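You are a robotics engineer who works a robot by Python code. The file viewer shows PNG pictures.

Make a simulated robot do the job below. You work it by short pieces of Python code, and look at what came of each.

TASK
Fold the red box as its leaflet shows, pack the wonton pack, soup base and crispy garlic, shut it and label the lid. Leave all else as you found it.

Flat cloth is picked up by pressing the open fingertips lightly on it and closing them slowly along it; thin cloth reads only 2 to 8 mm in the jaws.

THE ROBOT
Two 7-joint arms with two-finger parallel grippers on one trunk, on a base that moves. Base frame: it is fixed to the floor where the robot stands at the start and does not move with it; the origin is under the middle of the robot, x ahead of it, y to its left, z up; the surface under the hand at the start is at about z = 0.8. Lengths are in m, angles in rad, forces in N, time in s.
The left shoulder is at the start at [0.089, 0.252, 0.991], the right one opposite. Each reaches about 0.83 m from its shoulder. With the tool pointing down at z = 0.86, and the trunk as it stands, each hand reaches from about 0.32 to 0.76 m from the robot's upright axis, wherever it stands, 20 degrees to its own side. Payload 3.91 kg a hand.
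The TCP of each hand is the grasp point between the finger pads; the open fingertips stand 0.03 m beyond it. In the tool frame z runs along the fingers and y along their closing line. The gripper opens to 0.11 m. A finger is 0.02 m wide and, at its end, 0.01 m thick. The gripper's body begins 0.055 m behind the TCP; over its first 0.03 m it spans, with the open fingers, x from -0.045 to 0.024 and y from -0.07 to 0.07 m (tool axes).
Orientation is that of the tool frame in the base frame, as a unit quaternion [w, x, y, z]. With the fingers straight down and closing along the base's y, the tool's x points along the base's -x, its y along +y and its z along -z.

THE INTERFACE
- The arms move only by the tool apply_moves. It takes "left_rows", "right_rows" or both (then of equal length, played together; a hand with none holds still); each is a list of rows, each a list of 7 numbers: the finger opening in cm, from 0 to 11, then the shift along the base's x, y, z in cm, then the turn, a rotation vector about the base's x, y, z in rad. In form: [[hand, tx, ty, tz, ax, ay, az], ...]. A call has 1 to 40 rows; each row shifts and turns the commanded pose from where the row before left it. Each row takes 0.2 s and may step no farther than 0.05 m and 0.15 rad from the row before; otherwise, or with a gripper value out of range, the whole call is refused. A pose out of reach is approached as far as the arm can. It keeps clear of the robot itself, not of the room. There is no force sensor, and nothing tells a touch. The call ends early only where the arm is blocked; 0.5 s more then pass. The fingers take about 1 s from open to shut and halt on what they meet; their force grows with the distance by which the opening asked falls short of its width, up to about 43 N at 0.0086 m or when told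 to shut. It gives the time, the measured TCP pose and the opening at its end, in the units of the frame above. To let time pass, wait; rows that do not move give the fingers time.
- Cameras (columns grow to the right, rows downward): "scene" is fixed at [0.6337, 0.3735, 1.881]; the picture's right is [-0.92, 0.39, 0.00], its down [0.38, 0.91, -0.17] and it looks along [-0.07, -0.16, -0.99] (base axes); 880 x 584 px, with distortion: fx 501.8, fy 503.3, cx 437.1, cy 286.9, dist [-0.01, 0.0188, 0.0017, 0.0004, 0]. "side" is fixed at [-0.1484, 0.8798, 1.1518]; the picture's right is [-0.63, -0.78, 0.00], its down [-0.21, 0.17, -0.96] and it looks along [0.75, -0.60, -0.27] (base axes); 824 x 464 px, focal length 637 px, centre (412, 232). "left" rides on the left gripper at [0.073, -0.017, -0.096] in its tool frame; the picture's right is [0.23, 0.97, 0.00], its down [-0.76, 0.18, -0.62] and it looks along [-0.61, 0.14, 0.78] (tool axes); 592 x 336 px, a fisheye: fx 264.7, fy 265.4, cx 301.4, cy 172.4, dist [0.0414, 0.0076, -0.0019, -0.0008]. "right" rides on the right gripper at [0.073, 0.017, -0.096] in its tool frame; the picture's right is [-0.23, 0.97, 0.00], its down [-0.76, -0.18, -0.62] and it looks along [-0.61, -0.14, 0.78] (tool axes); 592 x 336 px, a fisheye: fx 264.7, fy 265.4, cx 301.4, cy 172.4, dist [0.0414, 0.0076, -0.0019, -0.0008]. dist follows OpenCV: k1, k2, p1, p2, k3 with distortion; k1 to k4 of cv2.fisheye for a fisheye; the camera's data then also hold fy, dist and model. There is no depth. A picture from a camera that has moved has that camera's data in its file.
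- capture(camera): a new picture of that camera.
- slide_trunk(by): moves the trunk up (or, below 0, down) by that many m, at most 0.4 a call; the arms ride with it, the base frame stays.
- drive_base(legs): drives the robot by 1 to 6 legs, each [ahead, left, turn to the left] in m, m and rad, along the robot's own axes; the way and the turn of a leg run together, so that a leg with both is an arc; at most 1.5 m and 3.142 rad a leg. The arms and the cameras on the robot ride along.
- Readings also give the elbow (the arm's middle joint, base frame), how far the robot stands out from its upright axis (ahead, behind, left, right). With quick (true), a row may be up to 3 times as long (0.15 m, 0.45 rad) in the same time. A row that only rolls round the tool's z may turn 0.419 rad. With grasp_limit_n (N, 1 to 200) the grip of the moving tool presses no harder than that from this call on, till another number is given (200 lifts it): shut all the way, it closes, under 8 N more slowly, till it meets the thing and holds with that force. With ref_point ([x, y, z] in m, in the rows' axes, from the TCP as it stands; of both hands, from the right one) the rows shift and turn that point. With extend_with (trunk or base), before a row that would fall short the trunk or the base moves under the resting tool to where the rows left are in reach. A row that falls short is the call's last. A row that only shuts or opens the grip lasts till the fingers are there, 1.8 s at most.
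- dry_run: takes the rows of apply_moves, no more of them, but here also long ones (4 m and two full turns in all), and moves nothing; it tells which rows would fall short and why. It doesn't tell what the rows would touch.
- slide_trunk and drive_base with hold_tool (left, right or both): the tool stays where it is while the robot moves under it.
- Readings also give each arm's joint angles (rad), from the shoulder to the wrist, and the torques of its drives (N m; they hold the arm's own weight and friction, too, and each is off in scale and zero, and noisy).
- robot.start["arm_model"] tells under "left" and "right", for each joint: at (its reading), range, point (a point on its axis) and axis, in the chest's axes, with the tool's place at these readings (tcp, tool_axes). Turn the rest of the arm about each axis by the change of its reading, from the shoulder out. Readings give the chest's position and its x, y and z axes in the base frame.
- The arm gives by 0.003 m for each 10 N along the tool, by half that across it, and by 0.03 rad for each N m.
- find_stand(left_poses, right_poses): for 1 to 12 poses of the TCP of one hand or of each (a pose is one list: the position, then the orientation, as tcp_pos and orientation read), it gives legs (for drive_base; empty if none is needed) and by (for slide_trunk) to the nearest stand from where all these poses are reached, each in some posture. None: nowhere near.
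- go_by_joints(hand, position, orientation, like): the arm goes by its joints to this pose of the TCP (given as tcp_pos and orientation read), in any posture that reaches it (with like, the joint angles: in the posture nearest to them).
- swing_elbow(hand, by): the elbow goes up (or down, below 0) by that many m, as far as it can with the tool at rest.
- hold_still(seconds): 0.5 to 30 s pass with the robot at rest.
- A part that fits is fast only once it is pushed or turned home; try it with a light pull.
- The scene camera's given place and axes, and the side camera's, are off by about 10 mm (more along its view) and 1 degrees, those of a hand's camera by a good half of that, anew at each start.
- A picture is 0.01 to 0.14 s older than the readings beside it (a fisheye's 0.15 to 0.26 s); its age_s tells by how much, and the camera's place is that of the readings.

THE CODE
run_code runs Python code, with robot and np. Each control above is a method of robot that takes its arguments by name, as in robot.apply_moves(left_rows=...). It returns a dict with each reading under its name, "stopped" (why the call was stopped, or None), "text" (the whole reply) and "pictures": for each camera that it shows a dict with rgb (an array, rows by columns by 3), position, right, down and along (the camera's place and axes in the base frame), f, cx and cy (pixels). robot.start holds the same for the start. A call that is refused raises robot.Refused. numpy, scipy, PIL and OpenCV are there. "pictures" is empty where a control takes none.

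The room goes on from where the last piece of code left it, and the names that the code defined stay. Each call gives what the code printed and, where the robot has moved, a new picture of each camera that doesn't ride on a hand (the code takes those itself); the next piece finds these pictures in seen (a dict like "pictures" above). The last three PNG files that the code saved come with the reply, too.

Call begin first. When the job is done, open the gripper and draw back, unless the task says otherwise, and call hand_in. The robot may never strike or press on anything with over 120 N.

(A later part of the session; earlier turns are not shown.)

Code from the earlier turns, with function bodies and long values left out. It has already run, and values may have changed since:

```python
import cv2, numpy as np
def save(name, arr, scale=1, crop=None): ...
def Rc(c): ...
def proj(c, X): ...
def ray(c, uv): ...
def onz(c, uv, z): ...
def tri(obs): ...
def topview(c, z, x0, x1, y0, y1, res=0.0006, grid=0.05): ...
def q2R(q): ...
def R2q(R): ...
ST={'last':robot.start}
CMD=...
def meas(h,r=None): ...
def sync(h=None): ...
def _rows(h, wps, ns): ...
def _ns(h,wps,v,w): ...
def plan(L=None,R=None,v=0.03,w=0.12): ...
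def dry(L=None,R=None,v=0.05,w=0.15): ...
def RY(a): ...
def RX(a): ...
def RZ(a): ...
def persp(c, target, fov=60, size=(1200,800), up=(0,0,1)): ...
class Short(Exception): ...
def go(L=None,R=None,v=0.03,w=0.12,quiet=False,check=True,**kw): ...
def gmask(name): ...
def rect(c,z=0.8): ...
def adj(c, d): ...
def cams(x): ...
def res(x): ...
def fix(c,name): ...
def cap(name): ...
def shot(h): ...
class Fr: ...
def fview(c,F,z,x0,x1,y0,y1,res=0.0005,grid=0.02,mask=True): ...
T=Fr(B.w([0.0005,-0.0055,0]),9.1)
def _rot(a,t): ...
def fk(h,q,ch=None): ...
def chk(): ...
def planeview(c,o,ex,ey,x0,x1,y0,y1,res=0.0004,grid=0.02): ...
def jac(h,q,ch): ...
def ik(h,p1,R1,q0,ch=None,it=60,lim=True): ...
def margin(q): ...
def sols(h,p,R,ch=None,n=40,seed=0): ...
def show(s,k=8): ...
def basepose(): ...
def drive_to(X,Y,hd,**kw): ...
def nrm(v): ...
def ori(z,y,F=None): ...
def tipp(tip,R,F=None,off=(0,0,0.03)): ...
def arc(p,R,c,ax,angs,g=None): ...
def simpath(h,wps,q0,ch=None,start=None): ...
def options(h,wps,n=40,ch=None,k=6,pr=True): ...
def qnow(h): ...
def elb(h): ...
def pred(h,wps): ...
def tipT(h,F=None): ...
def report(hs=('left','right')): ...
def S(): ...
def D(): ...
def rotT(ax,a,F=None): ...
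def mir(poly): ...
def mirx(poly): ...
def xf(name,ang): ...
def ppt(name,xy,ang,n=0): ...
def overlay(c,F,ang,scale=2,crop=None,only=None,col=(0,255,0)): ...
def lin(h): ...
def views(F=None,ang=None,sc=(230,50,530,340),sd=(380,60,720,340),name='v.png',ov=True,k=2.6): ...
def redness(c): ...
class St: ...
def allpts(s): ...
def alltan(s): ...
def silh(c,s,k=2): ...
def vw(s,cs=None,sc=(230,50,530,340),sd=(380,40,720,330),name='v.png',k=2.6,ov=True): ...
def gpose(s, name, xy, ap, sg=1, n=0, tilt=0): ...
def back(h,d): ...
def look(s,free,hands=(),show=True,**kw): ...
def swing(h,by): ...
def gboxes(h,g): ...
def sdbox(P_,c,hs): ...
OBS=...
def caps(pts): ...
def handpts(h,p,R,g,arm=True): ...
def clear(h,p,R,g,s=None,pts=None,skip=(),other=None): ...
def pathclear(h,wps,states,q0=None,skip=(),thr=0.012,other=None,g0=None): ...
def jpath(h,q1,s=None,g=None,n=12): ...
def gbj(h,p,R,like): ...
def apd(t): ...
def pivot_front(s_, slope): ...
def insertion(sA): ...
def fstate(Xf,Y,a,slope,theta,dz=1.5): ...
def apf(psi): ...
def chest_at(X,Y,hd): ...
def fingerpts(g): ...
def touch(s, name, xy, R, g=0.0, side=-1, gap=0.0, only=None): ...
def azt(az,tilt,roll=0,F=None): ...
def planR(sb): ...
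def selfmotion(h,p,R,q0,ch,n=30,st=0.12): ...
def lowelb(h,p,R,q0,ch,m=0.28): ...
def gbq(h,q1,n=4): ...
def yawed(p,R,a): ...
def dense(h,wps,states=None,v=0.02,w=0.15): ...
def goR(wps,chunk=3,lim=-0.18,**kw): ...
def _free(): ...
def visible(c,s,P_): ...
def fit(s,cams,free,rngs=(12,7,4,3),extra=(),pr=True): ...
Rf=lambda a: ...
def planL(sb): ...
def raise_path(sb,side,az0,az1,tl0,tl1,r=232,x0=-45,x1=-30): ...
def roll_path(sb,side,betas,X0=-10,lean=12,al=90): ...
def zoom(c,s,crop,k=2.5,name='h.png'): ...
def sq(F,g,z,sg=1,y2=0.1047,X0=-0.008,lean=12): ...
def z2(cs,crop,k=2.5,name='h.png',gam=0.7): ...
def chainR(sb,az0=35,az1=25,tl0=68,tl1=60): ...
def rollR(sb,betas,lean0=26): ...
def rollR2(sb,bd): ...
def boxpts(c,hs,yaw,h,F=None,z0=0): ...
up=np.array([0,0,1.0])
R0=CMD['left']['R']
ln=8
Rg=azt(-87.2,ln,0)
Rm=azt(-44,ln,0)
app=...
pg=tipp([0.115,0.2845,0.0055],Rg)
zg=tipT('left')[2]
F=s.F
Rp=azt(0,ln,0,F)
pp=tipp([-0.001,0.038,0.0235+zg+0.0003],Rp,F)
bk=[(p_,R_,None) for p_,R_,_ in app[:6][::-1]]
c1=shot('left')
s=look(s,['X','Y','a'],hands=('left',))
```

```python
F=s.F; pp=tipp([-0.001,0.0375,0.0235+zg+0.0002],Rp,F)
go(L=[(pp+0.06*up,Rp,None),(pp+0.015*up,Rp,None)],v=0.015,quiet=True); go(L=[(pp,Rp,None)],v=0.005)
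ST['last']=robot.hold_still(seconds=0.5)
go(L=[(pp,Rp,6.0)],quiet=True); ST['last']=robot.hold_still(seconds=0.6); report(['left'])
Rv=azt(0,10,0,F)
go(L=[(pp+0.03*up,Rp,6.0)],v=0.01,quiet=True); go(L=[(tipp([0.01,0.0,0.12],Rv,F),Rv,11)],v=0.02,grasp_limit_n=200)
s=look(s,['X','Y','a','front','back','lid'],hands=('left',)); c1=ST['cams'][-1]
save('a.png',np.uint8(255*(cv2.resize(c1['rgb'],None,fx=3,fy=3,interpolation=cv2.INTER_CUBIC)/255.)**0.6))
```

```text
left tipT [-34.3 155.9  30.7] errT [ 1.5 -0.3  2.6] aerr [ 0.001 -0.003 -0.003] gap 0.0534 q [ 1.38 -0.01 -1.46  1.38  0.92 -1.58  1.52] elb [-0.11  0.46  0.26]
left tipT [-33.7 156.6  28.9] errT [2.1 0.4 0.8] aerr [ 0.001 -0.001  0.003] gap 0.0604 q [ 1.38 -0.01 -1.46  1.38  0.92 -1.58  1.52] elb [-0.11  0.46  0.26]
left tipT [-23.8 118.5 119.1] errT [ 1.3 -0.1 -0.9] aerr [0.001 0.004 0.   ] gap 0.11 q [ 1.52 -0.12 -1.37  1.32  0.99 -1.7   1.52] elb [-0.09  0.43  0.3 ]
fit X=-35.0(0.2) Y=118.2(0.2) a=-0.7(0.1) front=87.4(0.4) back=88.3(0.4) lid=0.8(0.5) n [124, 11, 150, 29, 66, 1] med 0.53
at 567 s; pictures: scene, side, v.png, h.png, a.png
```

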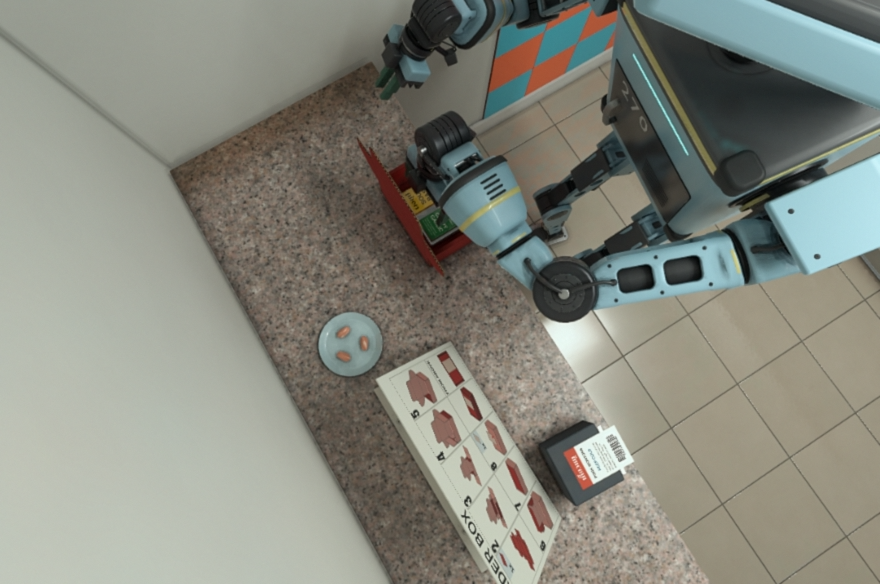

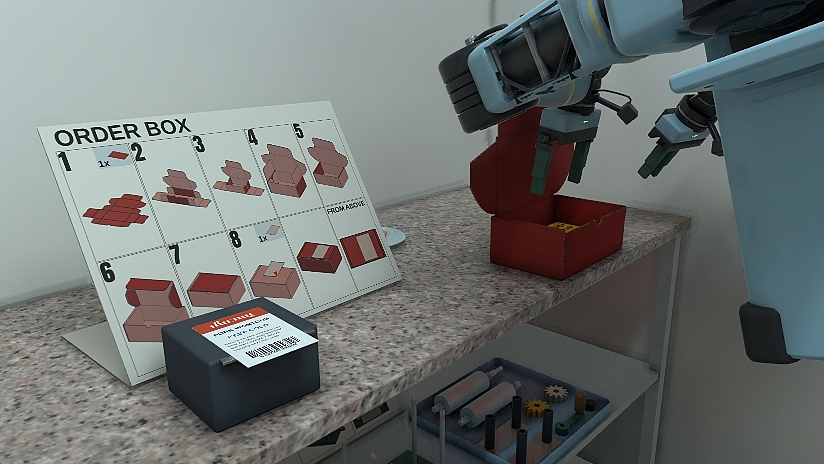

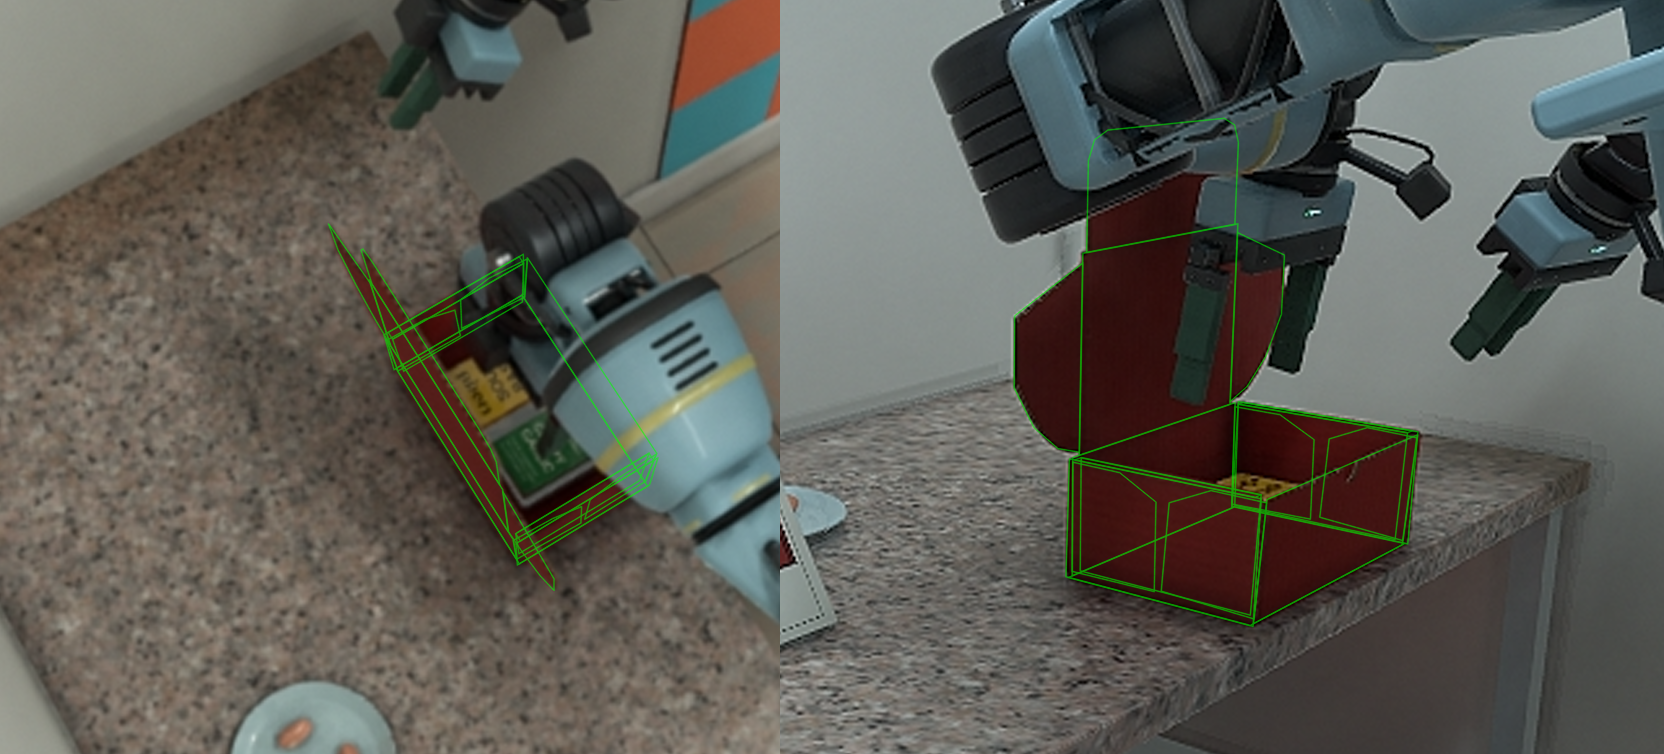

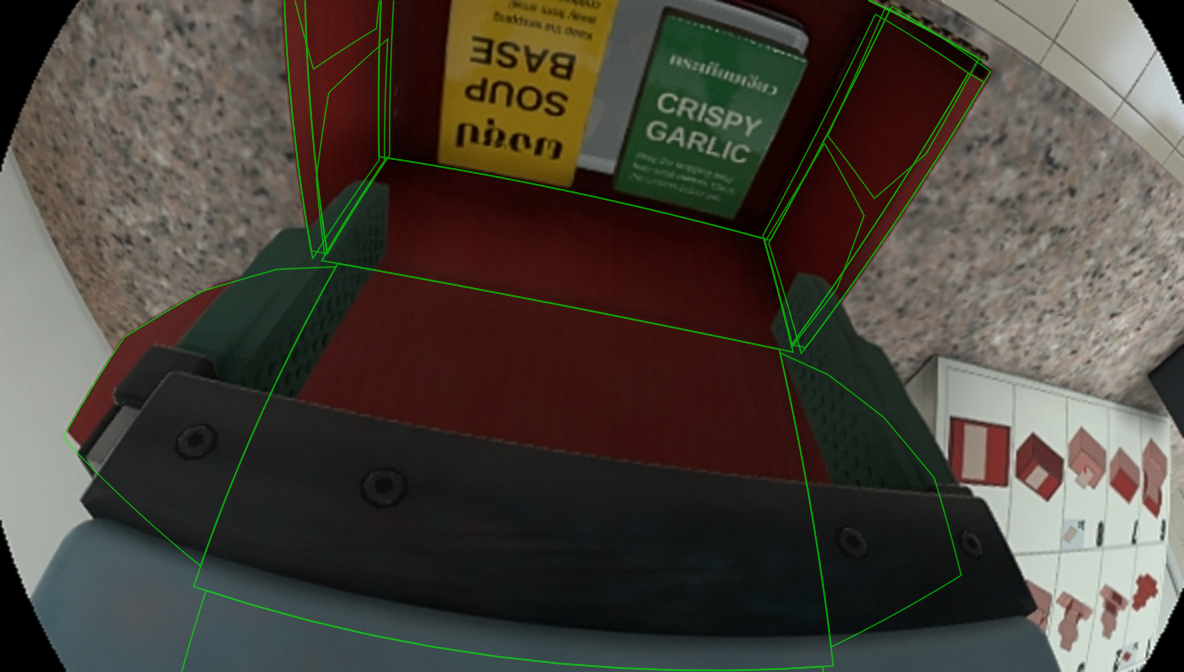

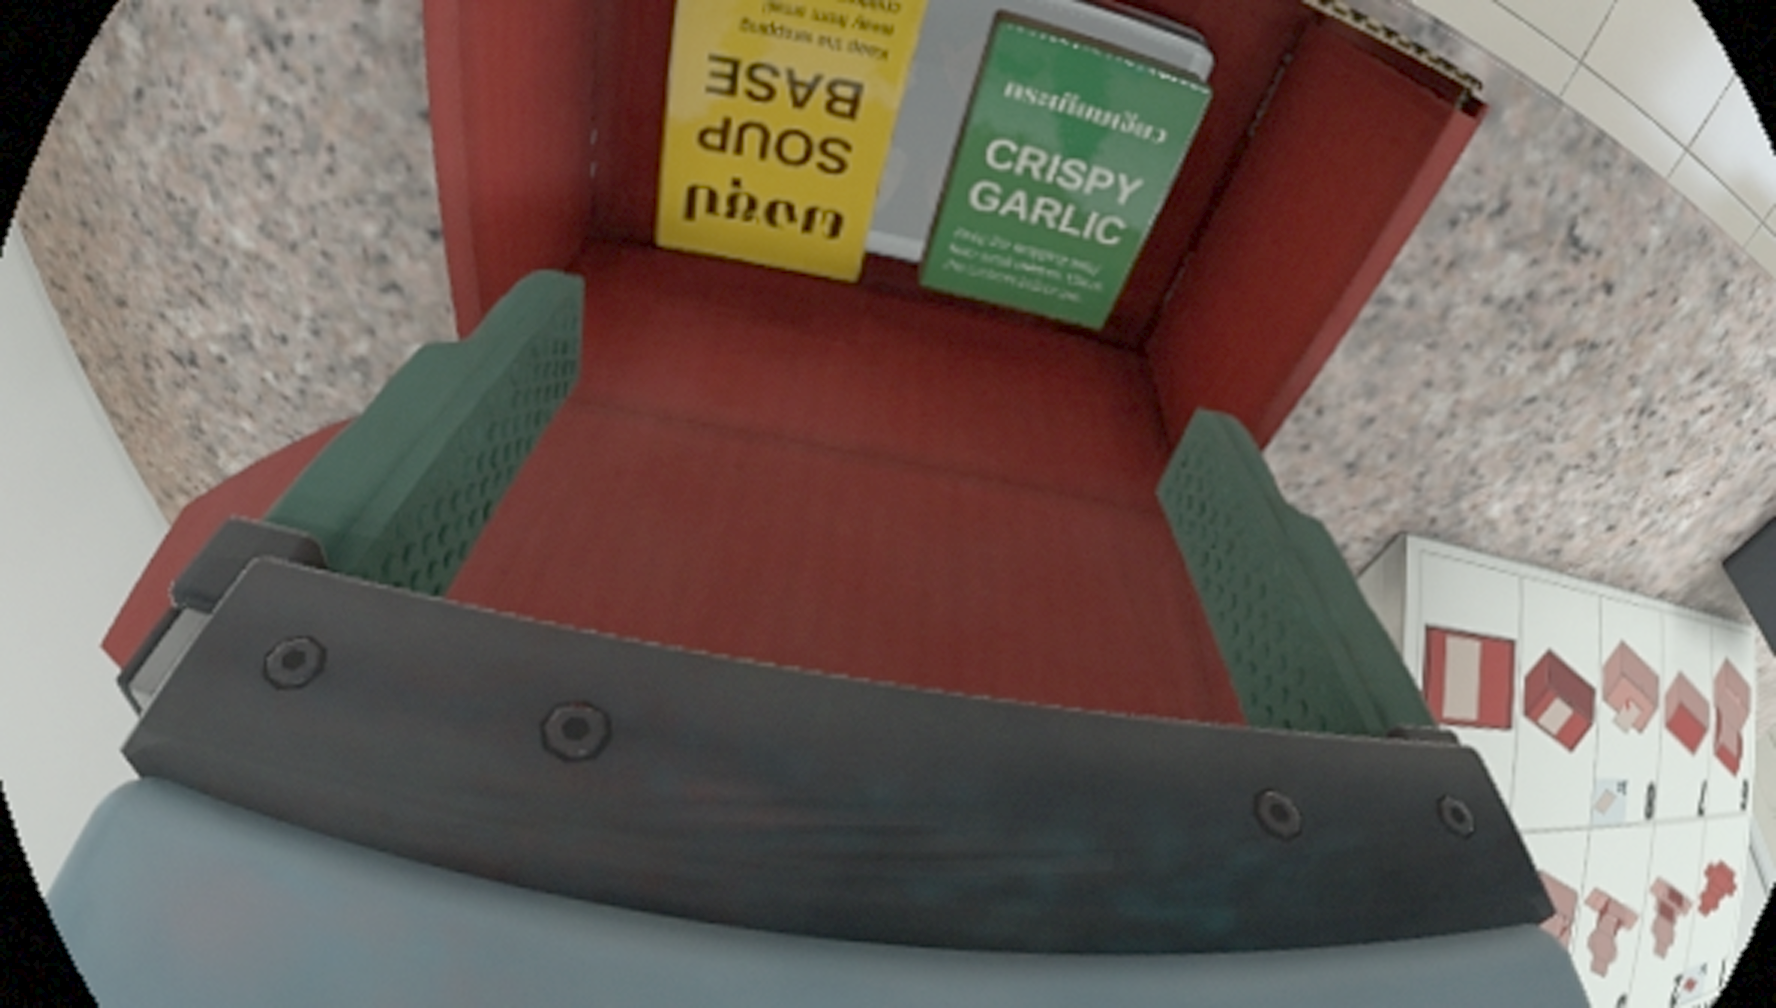

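```python
s=s.copy(X=-35.1,Y=118.4,a=-0.45,front=87.2,back=88.7,lid=0.2); F=s.F
OBS['goods']=boxpts((-0.001,0),(0.044,0.067),0,0.013,F,z0=0.0235)
p,R,_=sq(F,0,0.03,sg=-1,X0=-0.014,lean=14)
HR=[(p-R.apply([0,0,0.085]),R,3.0),(p,R,3.0)]
def wing_path(sb,side,angs,az0=90,az1=50,tl=52,u=60,w=53,lidf=None):
    sg=1 if side=='L' else -1; W=[];S_=[]
    for a in angs:
        x=sb.copy(**{'wing'+side:a})
        if lidf: x=x.copy(lid=sb.d['lid']+lidf(a))
        R=azt(-sg*np.interp(a,[0,60,140],[az0,az0,az1]),tl,0,sb.F)
        W.append(touch(x,'wing'+side,(143+u,sg*(92+w)),R)+(0,)); S_.append(x)
    return W,S_
WL,SL=wing_path(s,'L',[0,15,30,45,60,75,90,105,120,130,138])
p0,R0,_=WL[0]; pc,Rc=CMD['left']['p'],CMD['left']['R']
Rm=azt(-45,30,0,F)
AL=[(pc+F.R.apply([-0.05,0.03,0.0]),Rc,0),(tipp([-0.04,0.17,0.15],Rm,F),Rm,0),(p0+F.R.apply([-0.06,0.045,0.01]),R0,0),(p0+F.R.apply([0.008,0.04,0.01]),R0,0),(p0+F.R.apply([0.008,0,0]),R0,0)]
oth=handpts('right',p,R,0.9)
q=pathclear('left',*dense('left',AL,s),thr=0.02)
q=pathclear('left',WL,SL,q0=q,other=oth,skip=[('f','wingL'),('F','wingL')],thr=0.02)
q=pathclear('right',*dense('right',HR,s),thr=0.02)
for w in WL: print(np.round(F.l(w[0]+w[1].apply([0,0,0.03]))*1000,1))
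```

```text
left margin 0.17 qend [ 1.51  0.72 -1.47  1.65  1.88 -0.69 -0.79] elb [-0.11  0.69  0.32] minY 0.43 | close: F-/wingL 6@23, f-/wingL 9@23, f+/wingL 19@23, F+/wingL 20@23
left margin 0.44 qend [ 1.32  0.47 -1.42  2.06  0.39 -1.08  0.93] elb [-0.11  0.62  0.25] minY 0.62 | close: 
right margin 0.00 qend [ 0.71  0.5  -0.57  1.96  0.55 -1.76  0.53] elb [-0.36 -0.12  0.15] minY -0.13 | close: f+/goods 8@12, f+/topR 11@10, F+/topR 11@11, f+/inR 11@12, F+/inR 11@11, f-/topR 12@9, F-/topR 12@11, f-/outR 12@12, F-/outR 12@12, f-/earFR 13@12, F-/earFR 13@12, f+/earBR 15@12, f+/earFR 16@10, F+/earFR 16@11
[ 79.8 145.  138.9]
[ 66.6 146.5 139.2]
[ 52.9 144.5 139.5]
[ 39.6 138.6 139.7]
[ 27.9 128.7 139.9]
[ 19.6 116.3 140.1]
[ 14.9 101.9 140.2]
[ 14.5  86.8 140.2]
[ 18.3  72.  140.1]
[ 22.   64.3 140.1]
[ 25.8  58.6 140. ]
at 567 s; pictures: none, as the robot has not moved
```

```python
go(L=AL[:4],v=0.03)
p,R,_=sq(F,0,0.032,sg=-1,X0=-0.014,lean=14); R2=azt(0,26,0,F)
HR=[(tipp([-0.03,-0.1,0.105],R2,F),R2,2.6),(tipp([-0.022,-0.1,0.06],azt(0,18,0,F),F),azt(0,18,0,F),2.6),(p,R,2.6)]
q=pathclear('right',*dense('right',HR,s),thr=0.012)
goR(HR[:1],v=0.025,chunk=2); goR(HR[1:],v=0.015,chunk=2)
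go(R=[(p,R,1.4)],quiet=True); go(R=[(p,R,0)],quiet=True,grasp_limit_n=30)
s=look(s,['X','Y','a','lid'],hands=('left',)); report()
```

```text
left tipT [ 55.4 304.3 147. ] errT [ 1.4  1.5 -1.8] aerr [ 0.003  0.004 -0.003] gap 0.0002 q [ 1.5   0.82 -1.44  1.69  1.95 -0.74 -0.86] elb [-0.12  0.72  0.32]
right margin 0.11 qend [ 0.61  0.33 -0.37  1.96  0.38 -1.86  0.34] elb [-0.37 -0.07  0.12] minY -0.13 | close: f+/topR 9@9, f+/inR 9@9, F+/topR 9@11, F+/inR 9@11, F-/topR 10@12, f+/goods 10@12, f-/outR 10@12, F-/outR 10@12, f-/topR 10@10, f-/earFR 11@12, F-/earFR 11@12
right tipT [-67.7  19.5 104.7] errT [-1.9  1.1 -0.3] aerr [-0.006 -0.001 -0.   ] gap 0.0258 q [ 0.56  0.37 -0.33  2.26  0.35 -1.89  0.39] elb [-0.39 -0.08  0.12]
right tipT [-51.2  19.5  32.4] errT [-1.3  0.8  0.4] aerr [ 0.003 -0.001  0.001] gap 0.0258 q [ 0.61  0.33 -0.38  1.96  0.38 -1.86  0.34] elb [-0.37 -0.07  0.12]
Traceback (most recent call last):
  File "code26", line 11, in look
    cs=[cap('scene'),cap('side')]; hc=[cap(h) for h in hands]
        ~~~^^^^^^^^^
  File "code12", line 5, in cap
    r=robot.capture(camera=name); c=fix(r['pictures'][name],name)
                                    ~~~^^^^^^^^^^^^^^^^^^^^^^^^^^
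  File "code12", line 3, in fix
    c=adj(c,CORR[name]); c['name']=name; return c
  File "code11", line 5, in adj
    c=dict(c); M=Rc(c)
                 ~~^^^
TypeError: 'scipy.spatial.transform._rotation.Rotation' object is not callable
at 578 s; pictures: scene, side
```

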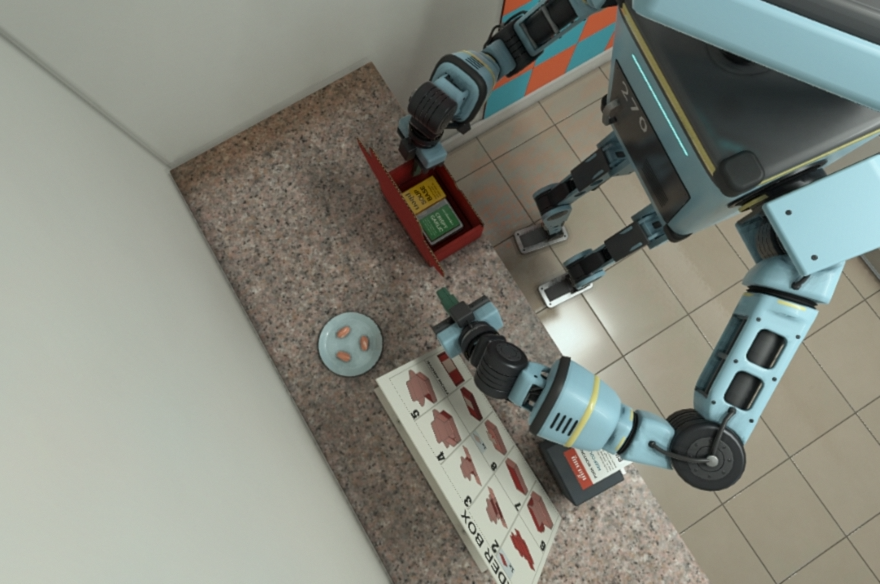

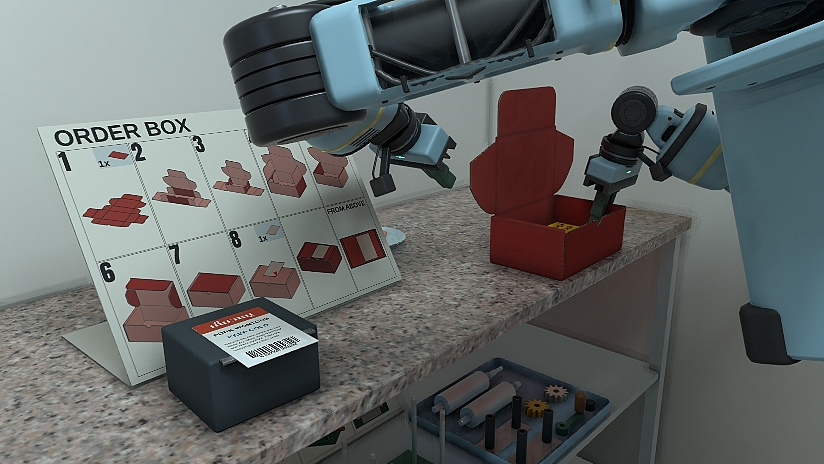

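```python
import linecache
def Rc(c): return np.array([c['right'],c['down'],c['along']])
import re
def chk():
    names=set()
    for k_ in list(linecache.cache):
        if k_.startswith('code'):
            for l_ in linecache.cache[k_][2]:
                m_=re.match(r'(def|class) (\w+)',l_)
                if m_: names.add(m_.group(2))
    print('overwritten:',[n_ for n_ in names if not callable(globals().get(n_))]); return names
print(sorted(chk()))
s=look(s,['X','Y','a','lid'],hands=('left',)); report()
```

```text
overwritten: []
['D', 'Fr', 'R2q', 'RX', 'RY', 'RZ', 'Rc', 'S', 'Short', 'St', '_free', '_ns', '_rot', '_rows', 'adj', 'allpts', 'alltan', 'apd', 'apf', 'arc', 'azt', 'back', 'basepose', 'boxpts', 'cams', 'cap', 'caps', 'chainR', 'chest', 'chest_at', 'chk', 'clear', 'dense', 'drive_to', 'dry', 'elb', 'fingerpts', 'fit', 'fix', 'fk', 'fstate', 'fview', 'gbj', 'gboxes', 'gbq', 'gmask', 'go', 'goR', 'gpose', 'handpts', 'ik', 'insertion', 'jac', 'jpath', 'lin', 'look', 'lowelb', 'margin', 'meas', 'mir', 'mirx', 'nrm', 'onz', 'options', 'ori', 'overlay', 'pathclear', 'persp', 'pivot_front', 'plan', 'planL', 'planR', 'planeview', 'ppt', 'pred', 'proj', 'q2R', 'qnow', 'raise_path', 'ray', 'rect', 'redness', 'report', 'res', 'rollR', 'rollR2', 'roll_path', 'rotT', 'save', 'sdbox', 'selfmotion', 'shot', 'show', 'silh', 'simpath', 'sols', 'sq', 'swing', 'sync', 'tipT', 'tipp', 'topview', 'touch', 'tri', 'views', 'visible', 'vw', 'wing_path', 'xf', 'yawed', 'z2', 'zoom']
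fit X=-34.9(0.1) Y=118.5(0.3) a=-0.5(0.1) lid=0.4(0.1) n [163, 13, 188, 24, 167, 8] med 0.5
left tipT [ 55.2 304.4 147. ] errT [ 1.1  1.7 -1.9] aerr [ 0.002  0.002 -0.001] gap 0.0002 q [ 1.5   0.82 -1.44  1.69  1.94 -0.74 -0.86] elb [-0.12  0.72  0.32]
right tipT [-51.4  19.8  32.1] errT [-1.6  1.1  0.1] aerr [ 0.003 -0.001  0.001] gap 0.0089 q [ 0.61  0.33 -0.38  1.96  0.38 -1.86  0.34] elb [-0.37 -0.07  0.12]
at 578 s; pictures: scene, side, v.png, h.png
```

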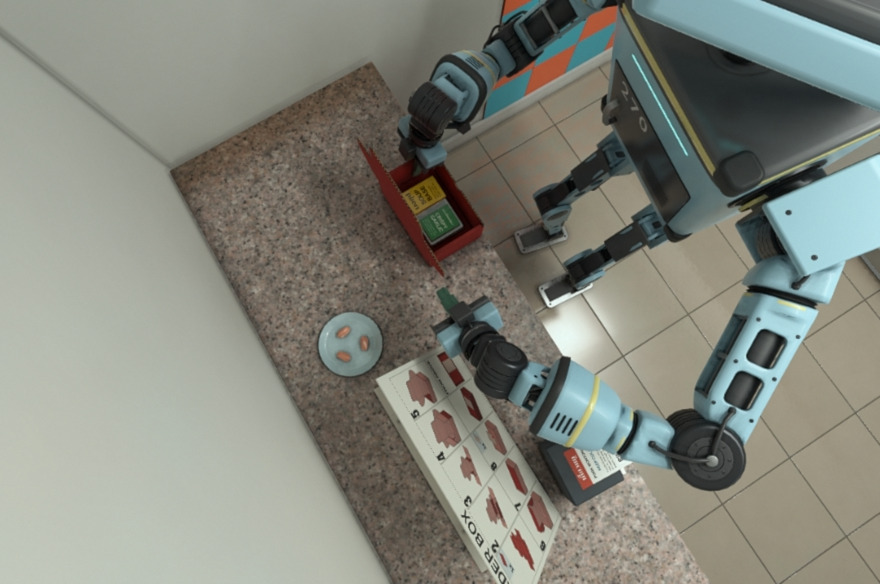

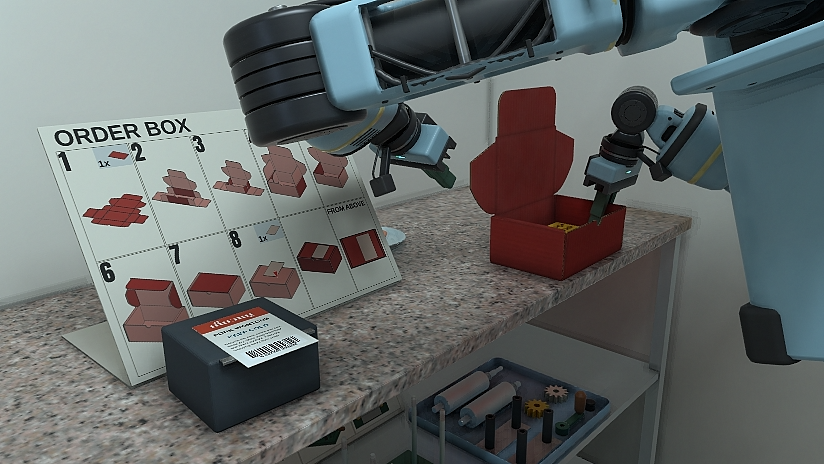

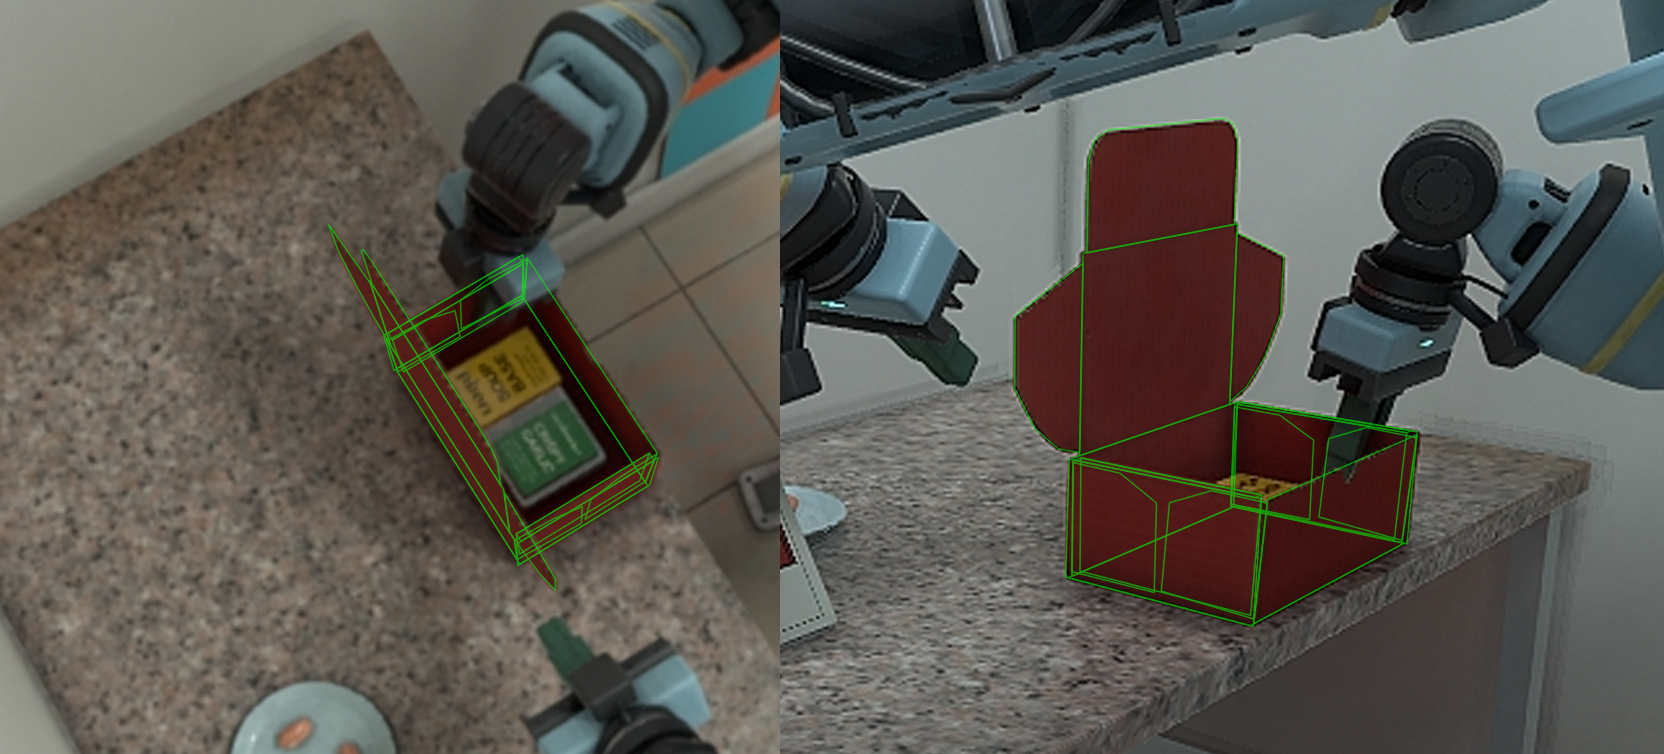

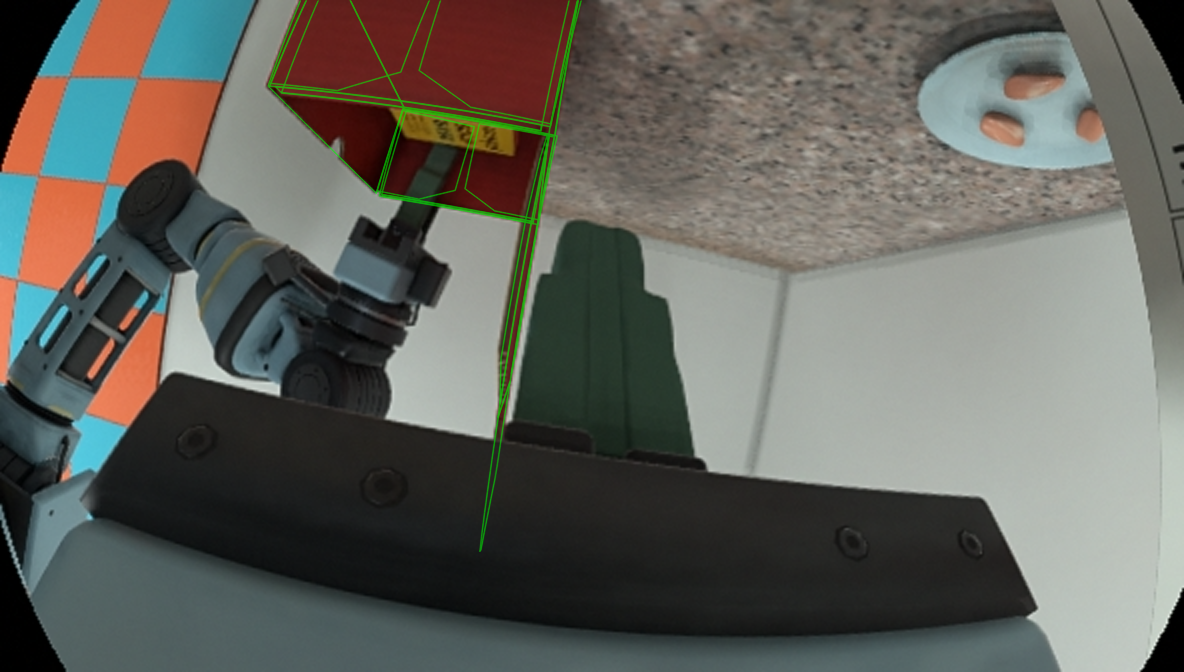

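```python
go(L=AL[4:],v=0.012,quiet=True)
go(L=WL[:4],v=0.006)
s1=look(s.copy(wingL=35,lid=7),['X','Y','a','lid','wingL'],hands=('left',))
```

```text
left tipT [  7.6 255.9 137.8] errT [ 1.9 -0.9 -1.8] aerr [0.005 0.001 0.004] gap 0.0002 q [ 1.52  0.77 -1.53  1.83  1.73 -0.61 -0.59] elb [-0.11  0.71  0.32]
fit X=-36.8(0.2) Y=116.4(0.4) a=-0.2(0.1) lid=9.1(0.1) wingL=30.4(0.6) n [153, 13, 205, 20, 59, 5] med 0.61
at 582 s; pictures: scene, side, v.png, h.png
```

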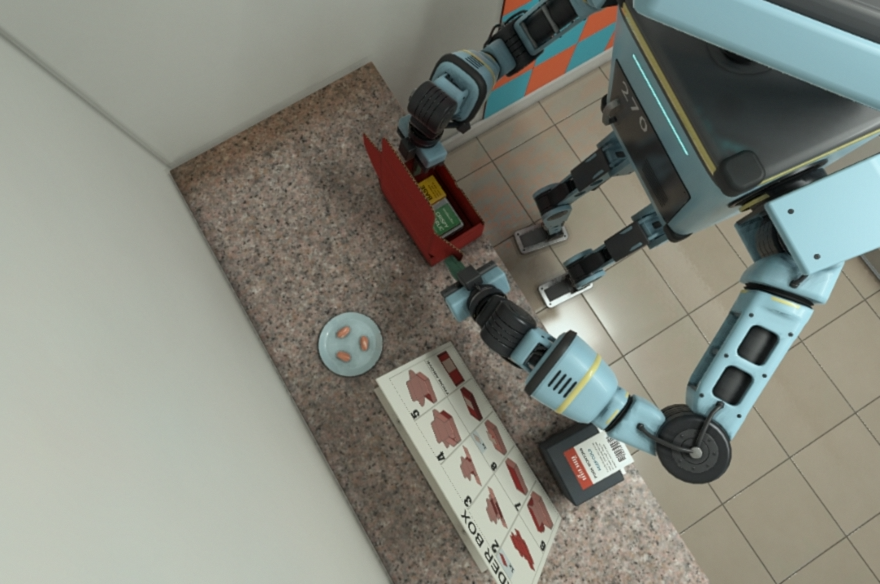

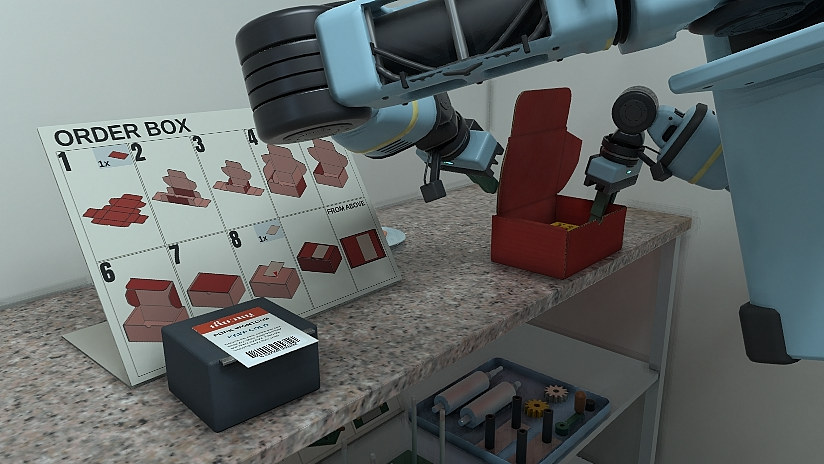

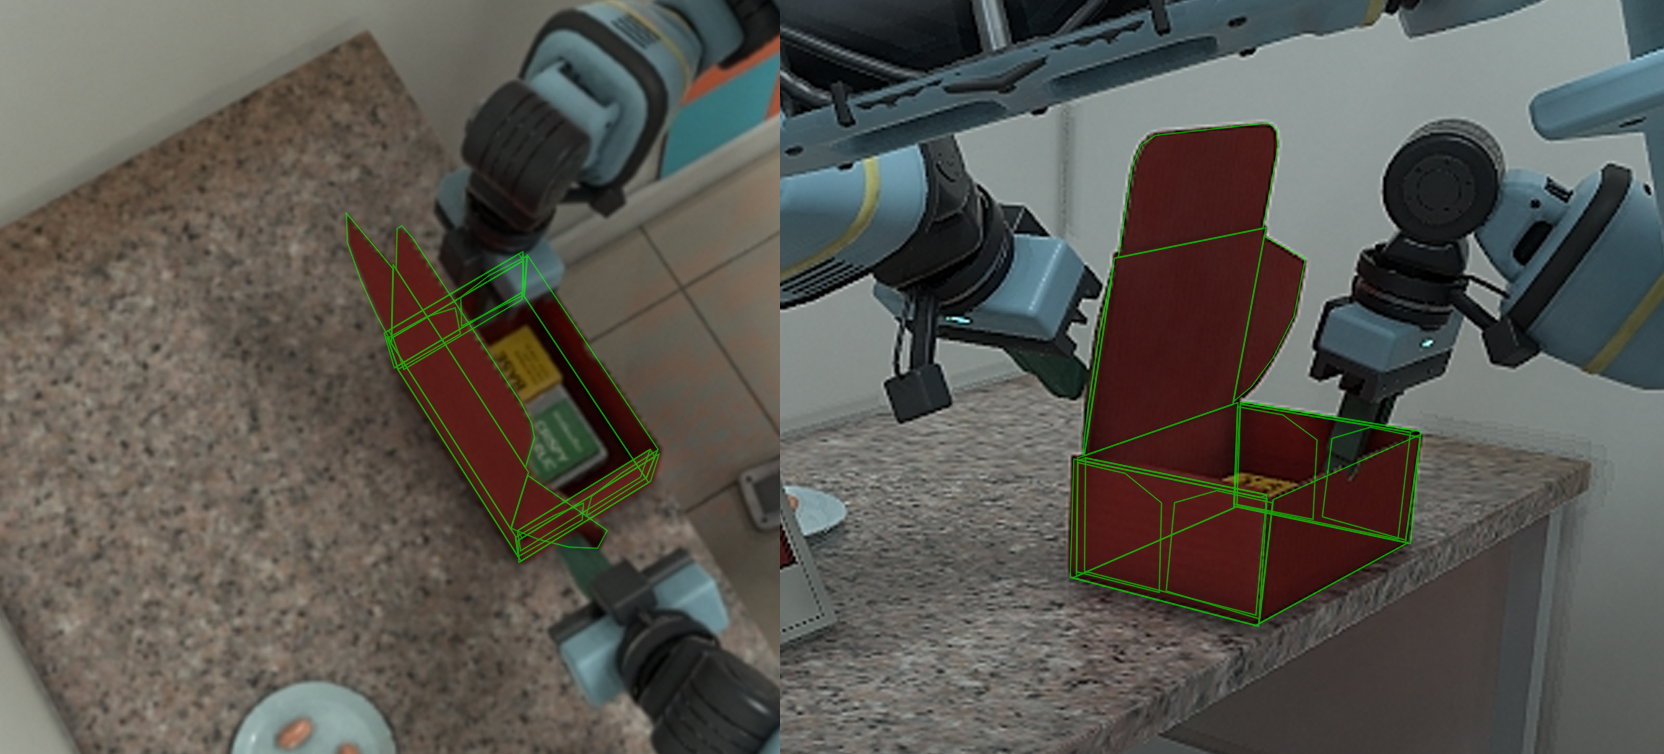

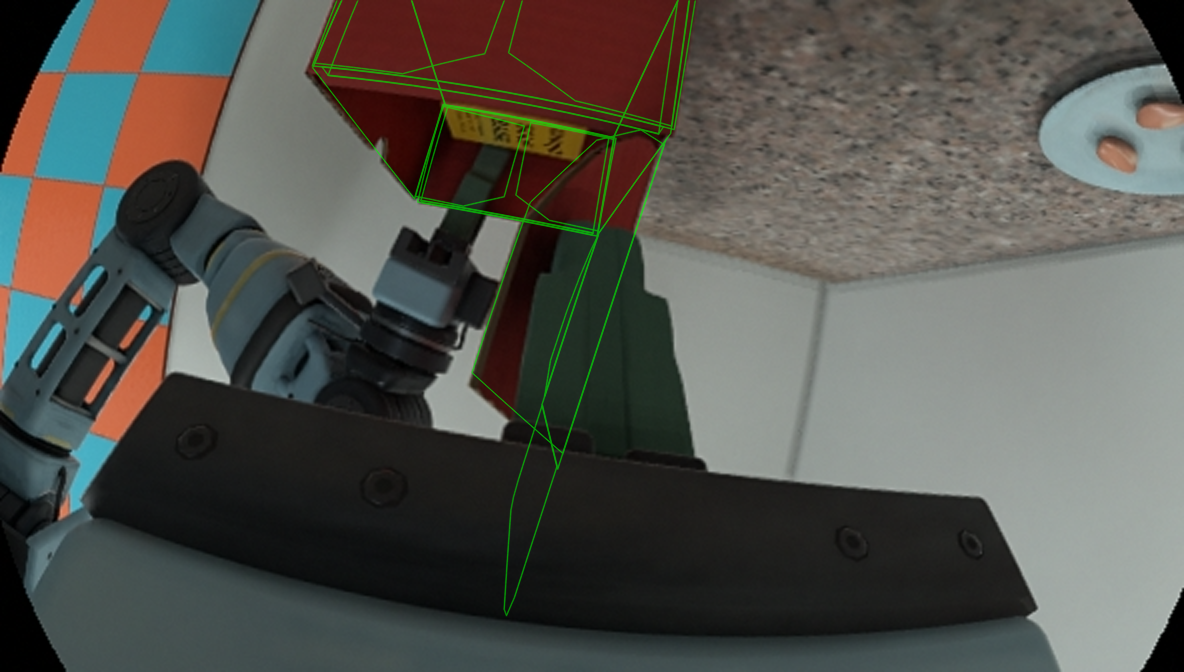

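```python
go(L=WL[4:7],v=0.006,quiet=True)
s1=look(s.copy(wingL=85,lid=4),['X','Y','a','lid','wingL'],hands=('left',),show=False)
go(L=WL[7:9],v=0.006)
s1=look(s.copy(wingL=118,lid=0),['X','Y','a','lid','wingL','back'],hands=('left','right'))
```

```text
fit X=-35.8(0.2) Y=117.3(0.4) a=-0.4(0.1) lid=6.3(0.2) wingL=90.7(1.9) n [146, 17, 169, 26, 66, 0] med 0.57
left tipT [-13.9 191.1 140.7] errT [2.3 0.8 0.7] aerr [0.002 0.003 0.006] gap 0.0002 q [ 1.32  0.56 -1.41  2.07  0.54 -0.92  0.74] elb [-0.11  0.65  0.26]
fit X=-34.9(0.2) Y=118.3(0.3) a=-0.7(0.1) lid=2.7(0.5) wingL=123.1(1.7) back=90.3(0.4) n [126, 10, 151, 23, 99, 0, 35, 4] med 0.59
at 587 s; pictures: scene, side, v.png, h.png
```

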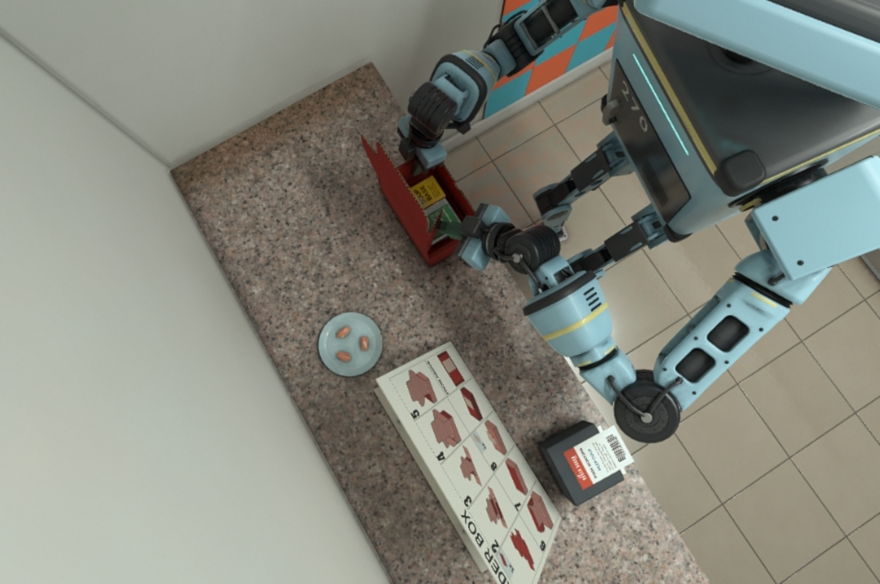

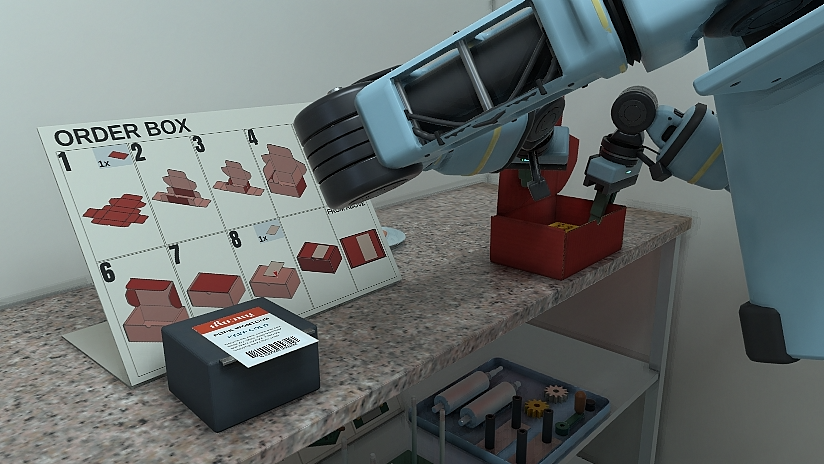

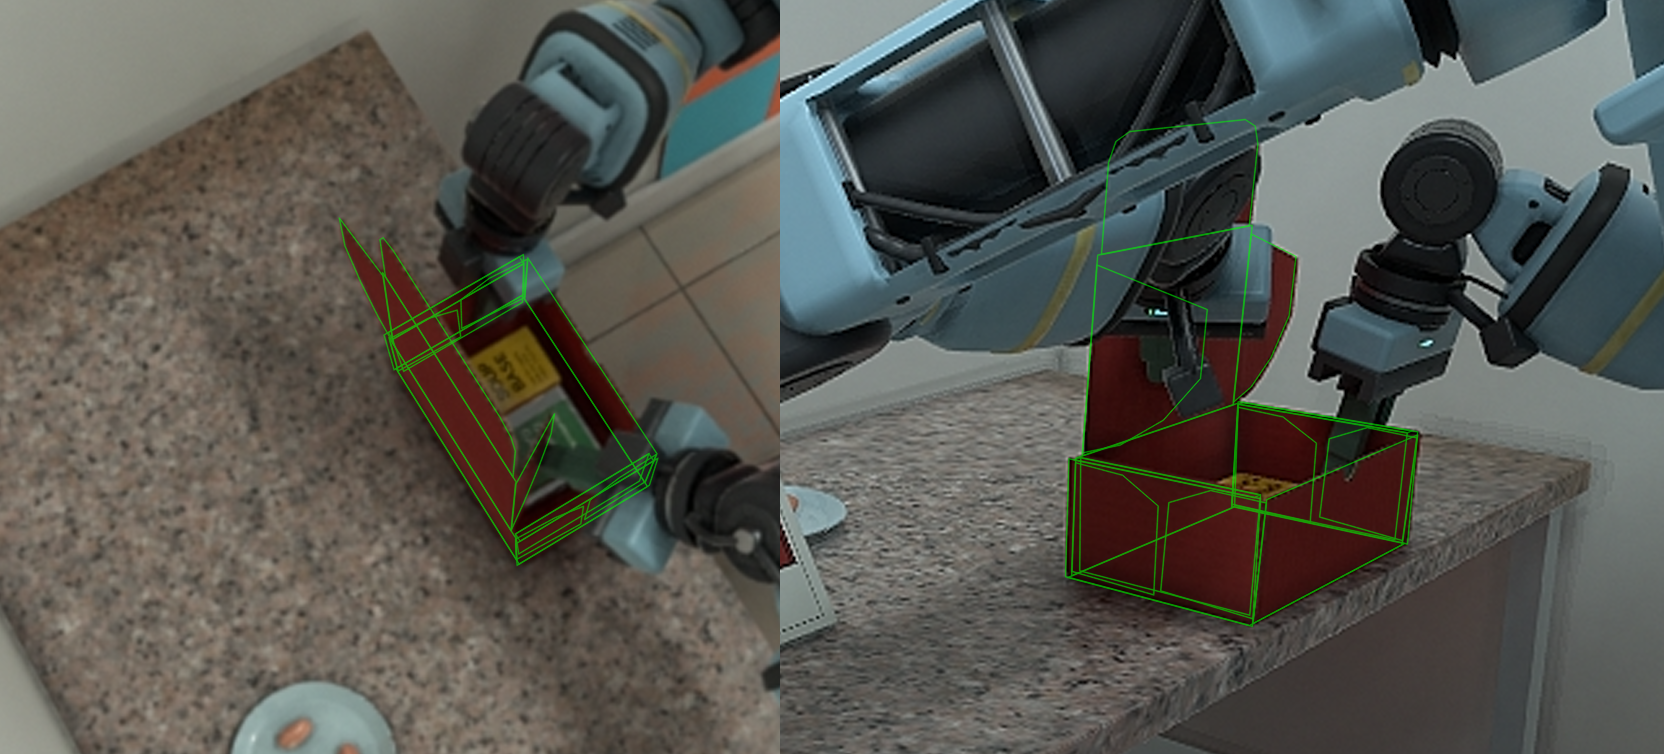

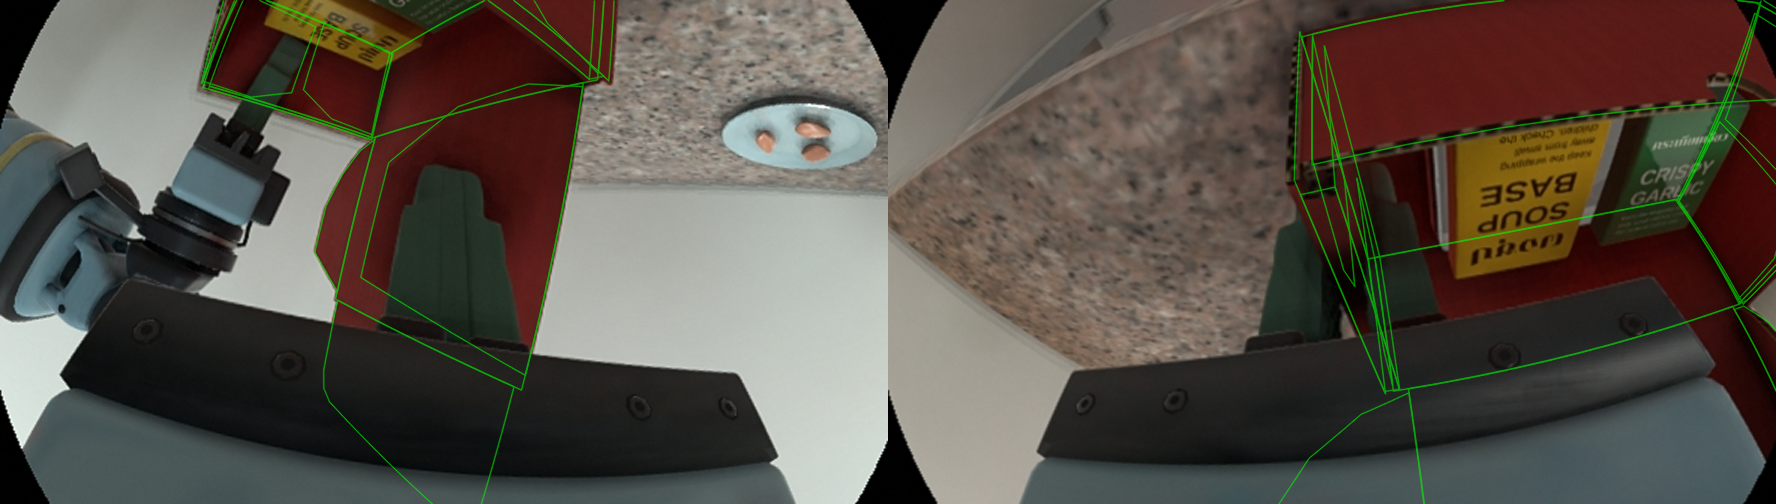

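```python
go(L=WL[9:10],v=0.005,quiet=True)
s1=look(s1.copy(wingL=132),['X','Y','lid','wingL'],hands=('left',),show=False)
Wb,_=wing_path(s,'L',[120,105,90,75,62],az1=62)
go(L=Wb,v=0.007)
s1=look(s1.copy(wingL=88,lid=2),['X','Y','a','lid','wingL','back'],hands=('left',))
```

```text
fit X=-34.5(0.2) Y=117.4(0.3) lid=2.7(0.2) wingL=124.3(4.8) n [127, 10, 138, 21, 97, 0] med 0.57
left tipT [ -5.6 246.4 140.5] errT [1.8 1.  0.6] aerr [-0.002 -0.     0.001] gap 0.0002 q [ 1.61  0.76 -1.66  1.88  1.68 -0.52 -0.48] elb [-0.11  0.71  0.34]
fit X=-34.3(0.2) Y=118.3(0.3) a=-1.0(0.1) lid=0.3(0.5) wingL=94.6(1.1) back=90.1(0.3) n [148, 12, 173, 30, 60, 1] med 0.57
at 592 s; pictures: scene, side, v.png, h.png
```

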